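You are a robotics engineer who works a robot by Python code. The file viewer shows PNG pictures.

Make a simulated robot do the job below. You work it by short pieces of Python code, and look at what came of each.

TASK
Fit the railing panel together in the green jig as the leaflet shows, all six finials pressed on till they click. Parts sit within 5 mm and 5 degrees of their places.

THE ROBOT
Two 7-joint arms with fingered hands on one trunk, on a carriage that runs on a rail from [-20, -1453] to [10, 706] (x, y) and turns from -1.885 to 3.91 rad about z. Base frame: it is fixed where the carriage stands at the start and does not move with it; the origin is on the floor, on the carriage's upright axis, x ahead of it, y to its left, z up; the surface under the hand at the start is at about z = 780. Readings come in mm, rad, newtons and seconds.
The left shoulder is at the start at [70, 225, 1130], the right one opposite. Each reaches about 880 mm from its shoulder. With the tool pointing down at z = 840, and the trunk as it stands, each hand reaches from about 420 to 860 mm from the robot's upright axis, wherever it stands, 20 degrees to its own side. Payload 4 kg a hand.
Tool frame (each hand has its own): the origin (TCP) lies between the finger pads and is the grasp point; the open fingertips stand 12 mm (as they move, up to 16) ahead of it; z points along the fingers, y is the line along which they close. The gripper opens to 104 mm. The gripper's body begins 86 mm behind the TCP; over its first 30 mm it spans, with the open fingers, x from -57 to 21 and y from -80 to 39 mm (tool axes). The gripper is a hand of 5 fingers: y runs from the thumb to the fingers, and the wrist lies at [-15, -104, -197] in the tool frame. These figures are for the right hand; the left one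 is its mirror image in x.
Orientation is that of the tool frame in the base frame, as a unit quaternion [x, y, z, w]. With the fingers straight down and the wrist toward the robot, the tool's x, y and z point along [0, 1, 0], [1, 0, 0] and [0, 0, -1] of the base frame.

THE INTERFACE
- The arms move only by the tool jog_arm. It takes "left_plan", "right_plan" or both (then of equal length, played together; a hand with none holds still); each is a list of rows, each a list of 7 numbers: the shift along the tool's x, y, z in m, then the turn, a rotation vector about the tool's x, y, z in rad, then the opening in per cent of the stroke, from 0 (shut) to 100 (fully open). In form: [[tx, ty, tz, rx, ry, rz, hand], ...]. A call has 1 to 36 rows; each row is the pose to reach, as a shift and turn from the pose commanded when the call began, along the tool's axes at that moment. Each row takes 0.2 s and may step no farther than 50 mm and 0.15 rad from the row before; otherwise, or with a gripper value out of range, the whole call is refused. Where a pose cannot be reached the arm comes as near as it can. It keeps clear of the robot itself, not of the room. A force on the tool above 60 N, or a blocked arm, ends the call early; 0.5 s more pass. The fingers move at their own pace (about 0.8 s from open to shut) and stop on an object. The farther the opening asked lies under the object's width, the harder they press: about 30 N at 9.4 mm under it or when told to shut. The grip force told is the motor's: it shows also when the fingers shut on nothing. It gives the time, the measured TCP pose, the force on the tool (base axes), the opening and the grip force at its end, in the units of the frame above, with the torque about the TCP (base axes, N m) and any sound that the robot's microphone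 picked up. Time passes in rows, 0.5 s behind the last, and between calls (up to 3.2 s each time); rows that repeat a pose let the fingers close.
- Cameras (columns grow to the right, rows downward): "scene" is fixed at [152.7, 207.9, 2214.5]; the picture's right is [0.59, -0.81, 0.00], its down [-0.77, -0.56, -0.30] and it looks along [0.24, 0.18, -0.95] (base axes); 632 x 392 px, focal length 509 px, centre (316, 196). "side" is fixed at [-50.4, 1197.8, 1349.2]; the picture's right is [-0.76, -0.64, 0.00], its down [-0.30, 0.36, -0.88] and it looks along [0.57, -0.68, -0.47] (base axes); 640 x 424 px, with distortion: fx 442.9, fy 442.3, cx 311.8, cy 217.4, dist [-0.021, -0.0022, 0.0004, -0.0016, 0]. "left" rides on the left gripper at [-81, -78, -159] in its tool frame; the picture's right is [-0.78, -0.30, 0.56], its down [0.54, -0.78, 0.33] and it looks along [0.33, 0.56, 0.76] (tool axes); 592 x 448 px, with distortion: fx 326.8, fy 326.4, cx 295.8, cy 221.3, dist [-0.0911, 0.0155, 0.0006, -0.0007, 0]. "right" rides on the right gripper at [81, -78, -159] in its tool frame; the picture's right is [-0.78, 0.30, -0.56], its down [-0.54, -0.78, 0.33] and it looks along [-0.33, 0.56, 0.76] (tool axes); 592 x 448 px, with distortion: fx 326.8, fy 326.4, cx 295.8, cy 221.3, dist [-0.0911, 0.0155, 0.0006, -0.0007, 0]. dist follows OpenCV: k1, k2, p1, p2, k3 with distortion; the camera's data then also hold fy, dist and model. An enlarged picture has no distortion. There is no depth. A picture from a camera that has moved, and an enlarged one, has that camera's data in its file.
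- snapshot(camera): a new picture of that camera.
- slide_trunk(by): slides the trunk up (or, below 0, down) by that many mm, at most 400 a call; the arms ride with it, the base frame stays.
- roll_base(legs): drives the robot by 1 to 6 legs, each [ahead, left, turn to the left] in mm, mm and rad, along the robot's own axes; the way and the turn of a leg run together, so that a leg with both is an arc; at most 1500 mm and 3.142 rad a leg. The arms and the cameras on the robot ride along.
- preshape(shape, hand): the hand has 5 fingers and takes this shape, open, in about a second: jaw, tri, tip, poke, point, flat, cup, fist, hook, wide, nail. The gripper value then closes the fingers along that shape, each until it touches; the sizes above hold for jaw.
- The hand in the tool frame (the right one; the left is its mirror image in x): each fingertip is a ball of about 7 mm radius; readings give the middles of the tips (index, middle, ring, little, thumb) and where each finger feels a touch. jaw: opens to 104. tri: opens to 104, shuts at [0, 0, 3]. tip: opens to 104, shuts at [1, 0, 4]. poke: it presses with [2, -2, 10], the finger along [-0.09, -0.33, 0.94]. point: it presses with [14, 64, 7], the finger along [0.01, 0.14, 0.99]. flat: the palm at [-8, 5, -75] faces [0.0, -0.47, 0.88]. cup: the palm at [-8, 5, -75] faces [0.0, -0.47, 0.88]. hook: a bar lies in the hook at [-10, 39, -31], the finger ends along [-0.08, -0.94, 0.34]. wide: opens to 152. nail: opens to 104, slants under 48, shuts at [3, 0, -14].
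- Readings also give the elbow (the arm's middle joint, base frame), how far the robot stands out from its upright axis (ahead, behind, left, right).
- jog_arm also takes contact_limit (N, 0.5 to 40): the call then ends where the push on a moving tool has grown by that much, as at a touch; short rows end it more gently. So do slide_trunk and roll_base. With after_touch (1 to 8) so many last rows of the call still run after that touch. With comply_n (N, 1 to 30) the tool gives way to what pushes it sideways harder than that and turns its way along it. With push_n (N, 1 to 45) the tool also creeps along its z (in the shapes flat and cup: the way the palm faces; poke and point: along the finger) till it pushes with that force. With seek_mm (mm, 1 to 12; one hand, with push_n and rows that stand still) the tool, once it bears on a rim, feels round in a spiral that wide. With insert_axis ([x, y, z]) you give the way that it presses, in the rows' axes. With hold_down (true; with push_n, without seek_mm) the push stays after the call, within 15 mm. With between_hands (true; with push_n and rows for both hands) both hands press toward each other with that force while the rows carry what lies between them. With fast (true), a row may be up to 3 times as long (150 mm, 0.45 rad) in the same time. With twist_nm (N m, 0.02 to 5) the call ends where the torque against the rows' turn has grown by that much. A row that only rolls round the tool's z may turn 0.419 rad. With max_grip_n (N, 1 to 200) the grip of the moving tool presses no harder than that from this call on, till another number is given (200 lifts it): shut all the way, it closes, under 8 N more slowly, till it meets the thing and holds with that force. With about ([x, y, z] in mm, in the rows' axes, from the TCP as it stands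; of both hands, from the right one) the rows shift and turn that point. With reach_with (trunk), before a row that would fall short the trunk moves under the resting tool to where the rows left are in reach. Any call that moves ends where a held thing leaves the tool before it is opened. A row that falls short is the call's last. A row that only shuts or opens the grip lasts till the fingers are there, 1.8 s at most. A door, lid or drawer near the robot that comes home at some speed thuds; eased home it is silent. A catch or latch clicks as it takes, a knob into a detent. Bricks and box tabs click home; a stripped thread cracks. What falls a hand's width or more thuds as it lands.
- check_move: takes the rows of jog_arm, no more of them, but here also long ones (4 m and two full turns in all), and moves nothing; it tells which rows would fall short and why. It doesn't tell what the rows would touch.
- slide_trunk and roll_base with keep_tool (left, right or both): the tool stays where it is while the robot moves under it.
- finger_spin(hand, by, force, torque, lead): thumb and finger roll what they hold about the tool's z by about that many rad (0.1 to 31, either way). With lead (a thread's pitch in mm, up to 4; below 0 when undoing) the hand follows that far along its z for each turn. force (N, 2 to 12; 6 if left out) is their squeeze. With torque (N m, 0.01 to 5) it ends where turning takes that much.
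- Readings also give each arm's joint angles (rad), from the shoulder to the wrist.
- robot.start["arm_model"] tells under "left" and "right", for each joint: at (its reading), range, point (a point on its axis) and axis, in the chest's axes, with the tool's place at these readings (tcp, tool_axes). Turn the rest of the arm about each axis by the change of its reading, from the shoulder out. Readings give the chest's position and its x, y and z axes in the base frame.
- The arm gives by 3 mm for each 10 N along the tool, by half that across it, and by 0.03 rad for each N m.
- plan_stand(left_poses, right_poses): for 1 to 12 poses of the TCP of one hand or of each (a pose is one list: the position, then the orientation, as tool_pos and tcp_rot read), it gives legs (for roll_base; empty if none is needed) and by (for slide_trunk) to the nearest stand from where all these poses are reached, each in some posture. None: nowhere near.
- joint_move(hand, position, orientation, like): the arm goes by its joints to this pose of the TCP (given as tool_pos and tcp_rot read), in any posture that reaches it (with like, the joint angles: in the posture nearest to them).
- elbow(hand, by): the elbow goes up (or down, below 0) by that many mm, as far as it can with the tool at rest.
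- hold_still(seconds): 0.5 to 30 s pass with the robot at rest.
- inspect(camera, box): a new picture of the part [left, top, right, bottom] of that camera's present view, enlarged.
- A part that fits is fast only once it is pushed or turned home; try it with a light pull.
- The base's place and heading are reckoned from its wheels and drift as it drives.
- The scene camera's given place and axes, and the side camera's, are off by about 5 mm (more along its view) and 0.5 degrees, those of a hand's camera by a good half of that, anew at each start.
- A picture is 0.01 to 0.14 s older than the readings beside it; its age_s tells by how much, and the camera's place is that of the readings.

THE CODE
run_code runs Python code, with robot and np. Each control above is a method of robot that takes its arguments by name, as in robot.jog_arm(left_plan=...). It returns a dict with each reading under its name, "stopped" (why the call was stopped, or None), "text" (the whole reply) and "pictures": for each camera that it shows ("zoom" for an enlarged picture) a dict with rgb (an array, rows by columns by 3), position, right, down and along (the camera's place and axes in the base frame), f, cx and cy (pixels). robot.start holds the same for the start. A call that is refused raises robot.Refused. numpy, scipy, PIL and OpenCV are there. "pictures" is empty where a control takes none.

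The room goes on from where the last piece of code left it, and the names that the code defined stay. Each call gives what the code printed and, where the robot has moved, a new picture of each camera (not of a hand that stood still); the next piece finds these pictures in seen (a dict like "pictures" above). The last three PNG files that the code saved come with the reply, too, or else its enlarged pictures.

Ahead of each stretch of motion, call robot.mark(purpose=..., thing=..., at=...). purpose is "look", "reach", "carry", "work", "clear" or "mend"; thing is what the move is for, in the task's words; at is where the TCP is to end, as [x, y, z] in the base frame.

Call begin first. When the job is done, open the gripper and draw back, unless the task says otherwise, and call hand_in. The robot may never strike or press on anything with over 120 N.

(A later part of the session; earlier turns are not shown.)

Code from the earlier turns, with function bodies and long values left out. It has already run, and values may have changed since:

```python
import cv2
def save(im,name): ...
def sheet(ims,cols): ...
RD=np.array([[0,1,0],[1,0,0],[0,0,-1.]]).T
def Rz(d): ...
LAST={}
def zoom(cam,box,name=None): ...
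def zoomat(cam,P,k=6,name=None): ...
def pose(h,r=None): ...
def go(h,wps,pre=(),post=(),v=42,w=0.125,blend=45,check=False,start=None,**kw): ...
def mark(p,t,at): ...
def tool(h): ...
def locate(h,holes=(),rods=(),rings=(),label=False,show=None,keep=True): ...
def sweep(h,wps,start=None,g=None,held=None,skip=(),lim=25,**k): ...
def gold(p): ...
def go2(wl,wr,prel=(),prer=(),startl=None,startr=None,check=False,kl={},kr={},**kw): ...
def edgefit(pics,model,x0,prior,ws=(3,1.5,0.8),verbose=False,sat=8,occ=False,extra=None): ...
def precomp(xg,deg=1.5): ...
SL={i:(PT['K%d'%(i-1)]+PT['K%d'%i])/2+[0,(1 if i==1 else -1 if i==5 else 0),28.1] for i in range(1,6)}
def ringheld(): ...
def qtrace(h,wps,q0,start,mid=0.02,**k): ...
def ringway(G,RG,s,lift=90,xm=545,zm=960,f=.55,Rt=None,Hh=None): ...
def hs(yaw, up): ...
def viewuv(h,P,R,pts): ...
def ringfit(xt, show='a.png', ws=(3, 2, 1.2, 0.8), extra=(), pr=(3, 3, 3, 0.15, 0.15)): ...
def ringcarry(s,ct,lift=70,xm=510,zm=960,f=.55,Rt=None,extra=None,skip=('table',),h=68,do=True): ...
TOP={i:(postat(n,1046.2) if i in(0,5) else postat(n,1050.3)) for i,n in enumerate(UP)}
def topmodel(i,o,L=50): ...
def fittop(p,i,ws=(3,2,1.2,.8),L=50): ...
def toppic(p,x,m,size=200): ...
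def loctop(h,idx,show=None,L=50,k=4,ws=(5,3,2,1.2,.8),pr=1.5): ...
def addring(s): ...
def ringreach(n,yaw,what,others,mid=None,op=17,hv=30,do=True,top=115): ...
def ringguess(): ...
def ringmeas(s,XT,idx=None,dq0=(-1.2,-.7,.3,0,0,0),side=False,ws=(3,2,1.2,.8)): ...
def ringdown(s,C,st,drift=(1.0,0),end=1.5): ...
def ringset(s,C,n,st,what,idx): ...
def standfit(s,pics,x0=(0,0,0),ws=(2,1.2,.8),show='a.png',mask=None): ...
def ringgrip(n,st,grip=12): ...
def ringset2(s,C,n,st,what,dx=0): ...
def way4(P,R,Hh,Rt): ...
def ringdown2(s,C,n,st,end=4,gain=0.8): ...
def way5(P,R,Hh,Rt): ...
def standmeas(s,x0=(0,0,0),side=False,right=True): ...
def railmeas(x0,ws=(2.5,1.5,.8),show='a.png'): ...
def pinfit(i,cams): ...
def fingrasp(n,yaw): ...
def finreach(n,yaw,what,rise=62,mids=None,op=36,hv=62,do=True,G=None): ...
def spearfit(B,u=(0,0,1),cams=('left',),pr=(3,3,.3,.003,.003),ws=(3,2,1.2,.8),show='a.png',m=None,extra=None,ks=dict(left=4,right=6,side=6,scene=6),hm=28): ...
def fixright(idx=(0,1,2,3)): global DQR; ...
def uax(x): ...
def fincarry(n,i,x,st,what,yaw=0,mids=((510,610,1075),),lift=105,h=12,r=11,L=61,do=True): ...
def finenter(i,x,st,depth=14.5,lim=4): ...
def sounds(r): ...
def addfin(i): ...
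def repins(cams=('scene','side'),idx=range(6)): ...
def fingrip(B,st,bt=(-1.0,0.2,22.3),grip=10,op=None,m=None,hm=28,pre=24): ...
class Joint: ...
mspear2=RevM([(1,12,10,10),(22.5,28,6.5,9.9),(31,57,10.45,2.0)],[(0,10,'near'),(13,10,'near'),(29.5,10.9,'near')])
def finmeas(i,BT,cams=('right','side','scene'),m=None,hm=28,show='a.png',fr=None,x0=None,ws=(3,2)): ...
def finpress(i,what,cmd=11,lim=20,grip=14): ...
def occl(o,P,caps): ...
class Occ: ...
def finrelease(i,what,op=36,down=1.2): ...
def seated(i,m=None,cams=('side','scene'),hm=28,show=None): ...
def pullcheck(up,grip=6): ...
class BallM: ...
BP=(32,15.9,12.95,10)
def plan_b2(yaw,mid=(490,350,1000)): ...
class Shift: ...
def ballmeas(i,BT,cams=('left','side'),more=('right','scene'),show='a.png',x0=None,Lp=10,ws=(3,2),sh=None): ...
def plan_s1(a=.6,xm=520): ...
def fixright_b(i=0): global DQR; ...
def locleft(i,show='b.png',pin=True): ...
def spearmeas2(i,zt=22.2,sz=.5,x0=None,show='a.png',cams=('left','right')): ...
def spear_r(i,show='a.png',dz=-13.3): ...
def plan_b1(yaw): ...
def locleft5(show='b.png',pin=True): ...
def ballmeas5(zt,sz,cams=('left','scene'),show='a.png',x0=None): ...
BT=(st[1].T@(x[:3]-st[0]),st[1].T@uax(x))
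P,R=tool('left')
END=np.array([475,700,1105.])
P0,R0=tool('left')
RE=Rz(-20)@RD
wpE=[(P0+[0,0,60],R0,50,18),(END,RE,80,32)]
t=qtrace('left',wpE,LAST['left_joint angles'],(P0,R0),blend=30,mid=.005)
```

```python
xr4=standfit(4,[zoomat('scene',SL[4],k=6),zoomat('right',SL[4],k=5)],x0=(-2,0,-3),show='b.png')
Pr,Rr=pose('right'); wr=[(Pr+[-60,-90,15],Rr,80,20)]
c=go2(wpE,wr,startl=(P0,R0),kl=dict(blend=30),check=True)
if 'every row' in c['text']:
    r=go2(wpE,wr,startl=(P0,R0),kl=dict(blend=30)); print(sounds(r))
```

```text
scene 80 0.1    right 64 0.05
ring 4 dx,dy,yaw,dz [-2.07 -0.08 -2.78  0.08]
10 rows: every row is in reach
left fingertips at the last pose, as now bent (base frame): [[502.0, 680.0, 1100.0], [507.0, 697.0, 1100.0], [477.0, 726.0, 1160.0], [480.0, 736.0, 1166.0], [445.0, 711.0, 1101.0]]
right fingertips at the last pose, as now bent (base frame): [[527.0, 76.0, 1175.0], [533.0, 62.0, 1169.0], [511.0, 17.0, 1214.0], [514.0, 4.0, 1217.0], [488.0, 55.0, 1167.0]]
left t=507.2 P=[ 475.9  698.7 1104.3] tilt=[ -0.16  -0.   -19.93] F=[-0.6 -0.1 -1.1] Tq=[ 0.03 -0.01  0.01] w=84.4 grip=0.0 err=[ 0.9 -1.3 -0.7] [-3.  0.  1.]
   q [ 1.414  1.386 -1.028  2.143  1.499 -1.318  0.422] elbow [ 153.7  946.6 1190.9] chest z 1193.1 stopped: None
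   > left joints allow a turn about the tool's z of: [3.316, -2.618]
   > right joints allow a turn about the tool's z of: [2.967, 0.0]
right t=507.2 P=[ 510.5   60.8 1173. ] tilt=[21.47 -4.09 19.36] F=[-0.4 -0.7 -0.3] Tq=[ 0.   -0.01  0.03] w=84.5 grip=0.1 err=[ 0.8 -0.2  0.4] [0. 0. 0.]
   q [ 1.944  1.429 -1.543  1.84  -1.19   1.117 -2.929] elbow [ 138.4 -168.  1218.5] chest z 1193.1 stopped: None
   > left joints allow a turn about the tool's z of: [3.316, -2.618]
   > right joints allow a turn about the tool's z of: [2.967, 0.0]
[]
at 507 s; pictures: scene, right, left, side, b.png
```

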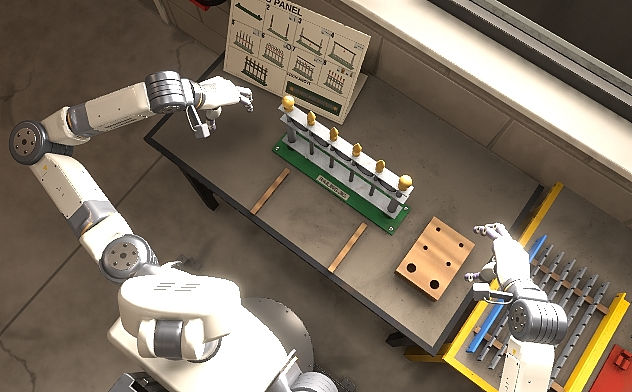

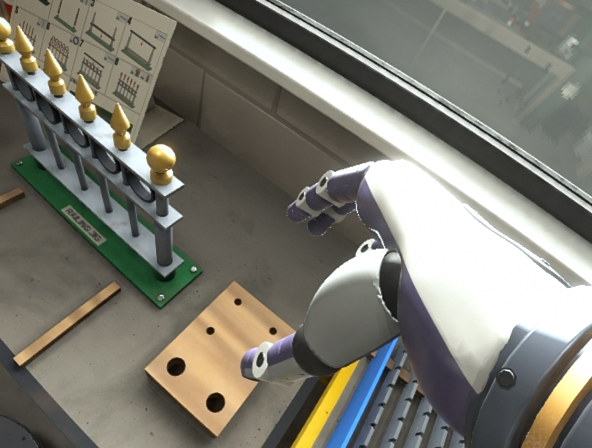

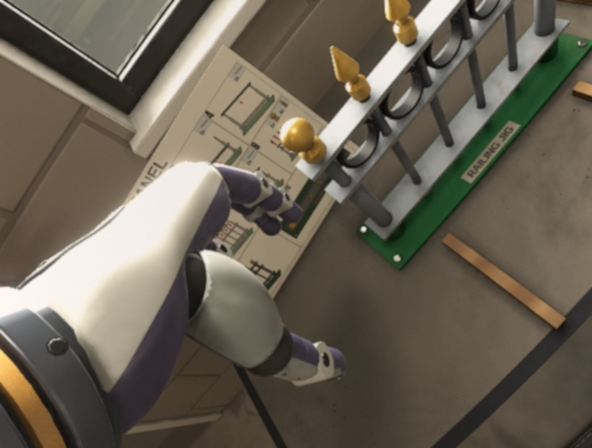

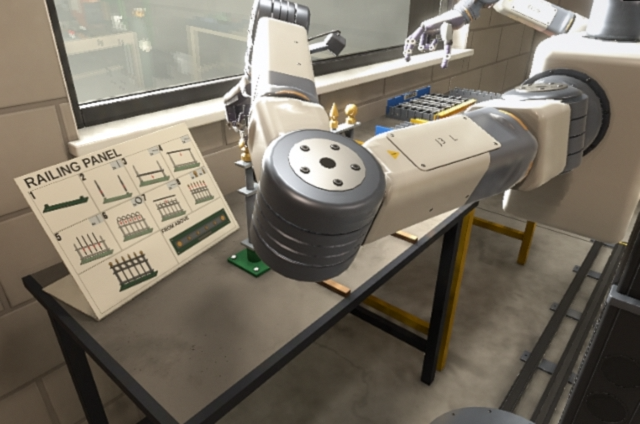

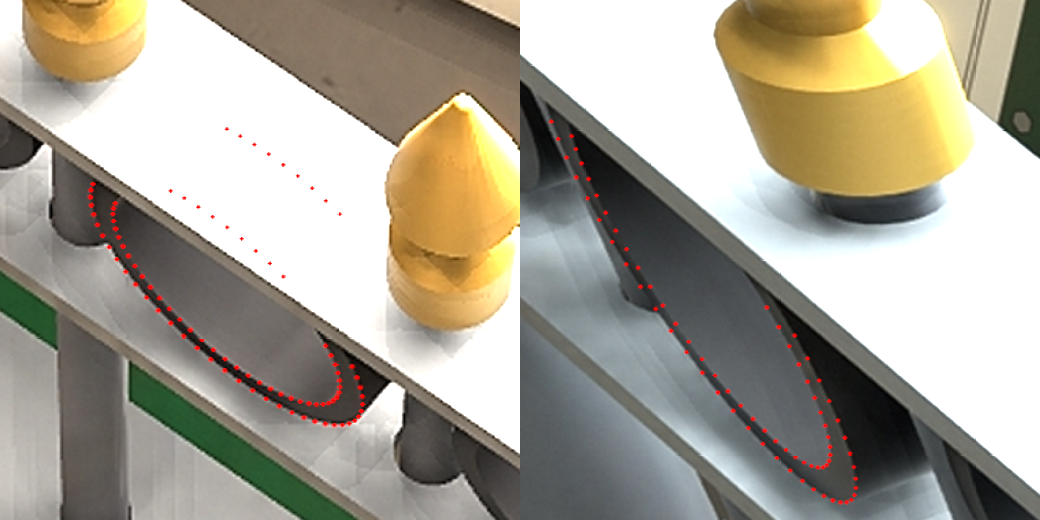

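```python
locate('left',label=True); locate('right',label=True)
for s,x0 in((5,(0,0,0)),(4,(-2,0,-3)),(3,(0,0,0))):
    pp=[zoomat('scene',SL[s],k=6),zoomat('left',SL[s],k=5)]; standfit(s,[p for p in pp if p is not None],x0=x0,show='a.png' if s==4 else None)
for i in range(6):
    m=BallM([0,0,1],*BP) if i in(0,5) else mspear2; B=np.r_[TOP[i][:2],TOP[i][2]-13.5]
    pp=[p for p in(zoomat(c,B+[0,0,26],k=6) for c in('scene','left','right')) if p is not None]
    x=edgefit([gold(p) for p in pp],m,np.r_[B,0,0],[.6,.6,2,.03,.03],ws=(2.5,1.5,.8)); print('finial',i,[p['cam'] for p in pp],(x[:3]-TOP[i]).round(2),np.degrees(x[3:5]).round(1))
z1=zoomat('right',[600,400,950],k=2); z2=zoomat('scene',[600,450,930],k=3); z3=zoom('side',[10,115,250,325])
save(sheet([cv2.resize(z['rgb'],(700,520)) for z in(z1,z2)],2),'b.png'); save(cv2.resize(z3['rgb'],None,fx=2,fy=2),'c.png')
```

```text
locate left dq [ 0.  -0.   0.5 -0.4 -0.6 -0. ] rms 0.49 n 4
  locate right dq [-0.1  0.4  0.  -1.4  0.1 -0.5] rms 0.1 n 4
    scene 69 0.08    left 0 None
ring 5 dx,dy,yaw,dz [ 0.48 -0.69  1.07 -0.01]
    scene 79 0.08    left 0 None
ring 4 dx,dy,yaw,dz [-2.   -0.04 -2.87  0.  ]
    scene 66 0.09    left 108 0.13
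ring 3 dx,dy,yaw,dz [ 0.6  -0.64 -0.09  0.14]
finial 0 ['scene', 'right'] [  0.46   0.19 -14.1 ] [-0.4 -0.8]
finial 1 ['scene', 'right'] [  0.65   0.59 -14.3 ] [-1.  -0.1]
finial 2 ['scene', 'right'] [  0.58   0.09 -13.87] [-1.1  0.3]
finial 3 ['scene', 'left', 'right'] [  1.16  -0.11 -13.71] [-0.2  0. ]
finial 4 ['scene', 'left', 'right'] [  0.83   0.34 -13.4 ] [-0.7 -0.7]
finial 5 ['scene', 'left'] [  0.3   -0.11 -14.13] [-0.5  0.1]
at 507 s; pictures: a.png, b.png, c.png
```

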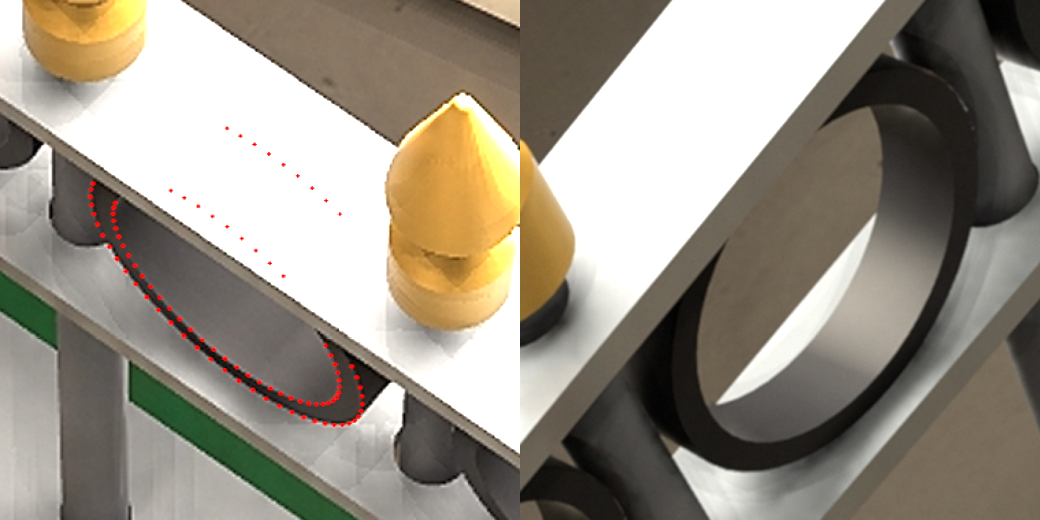

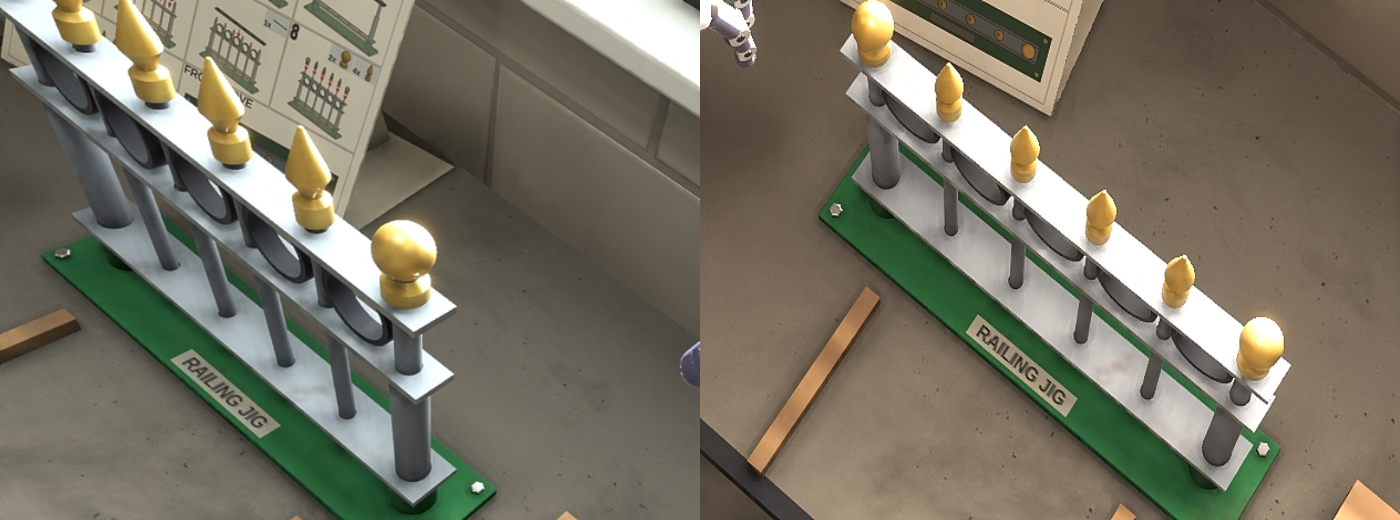

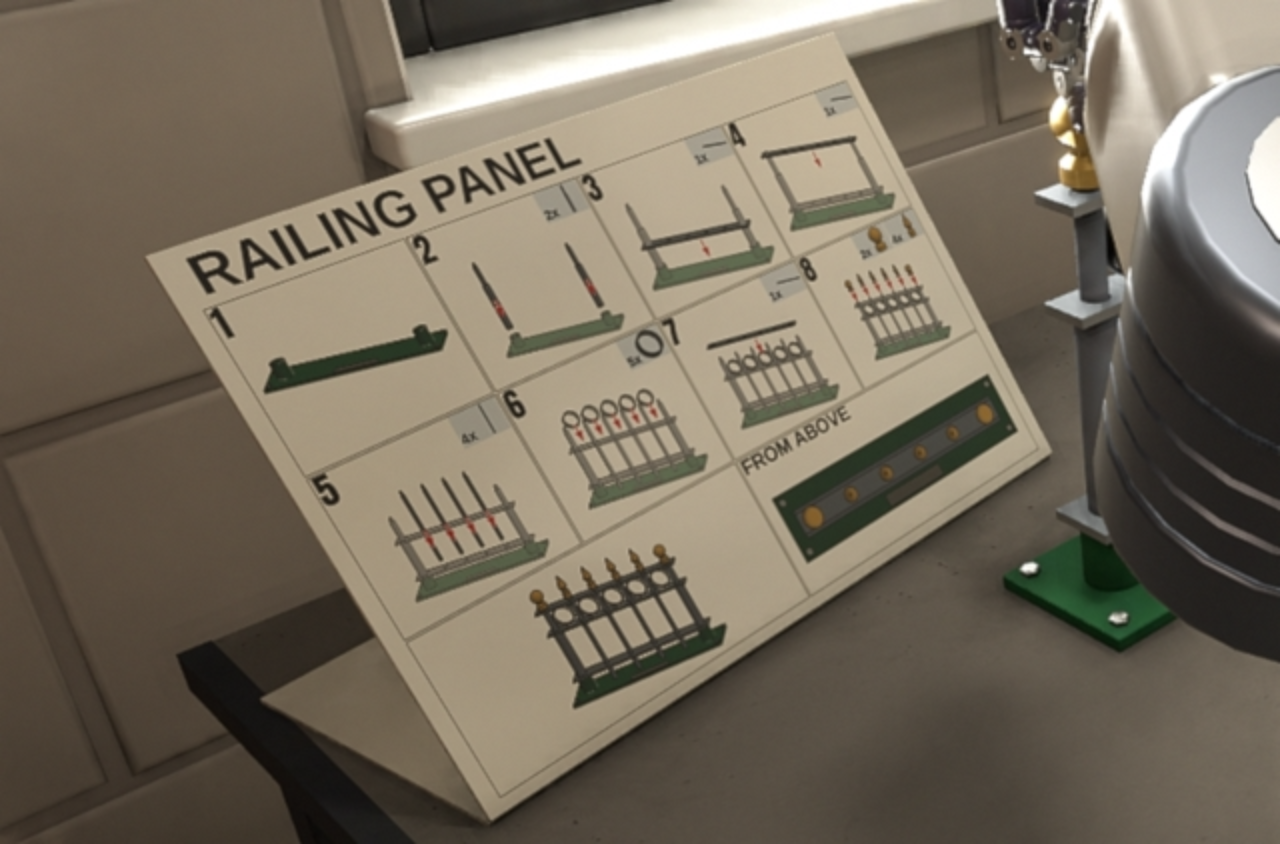

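Request:
hand_in()

```text
Handed in.
```

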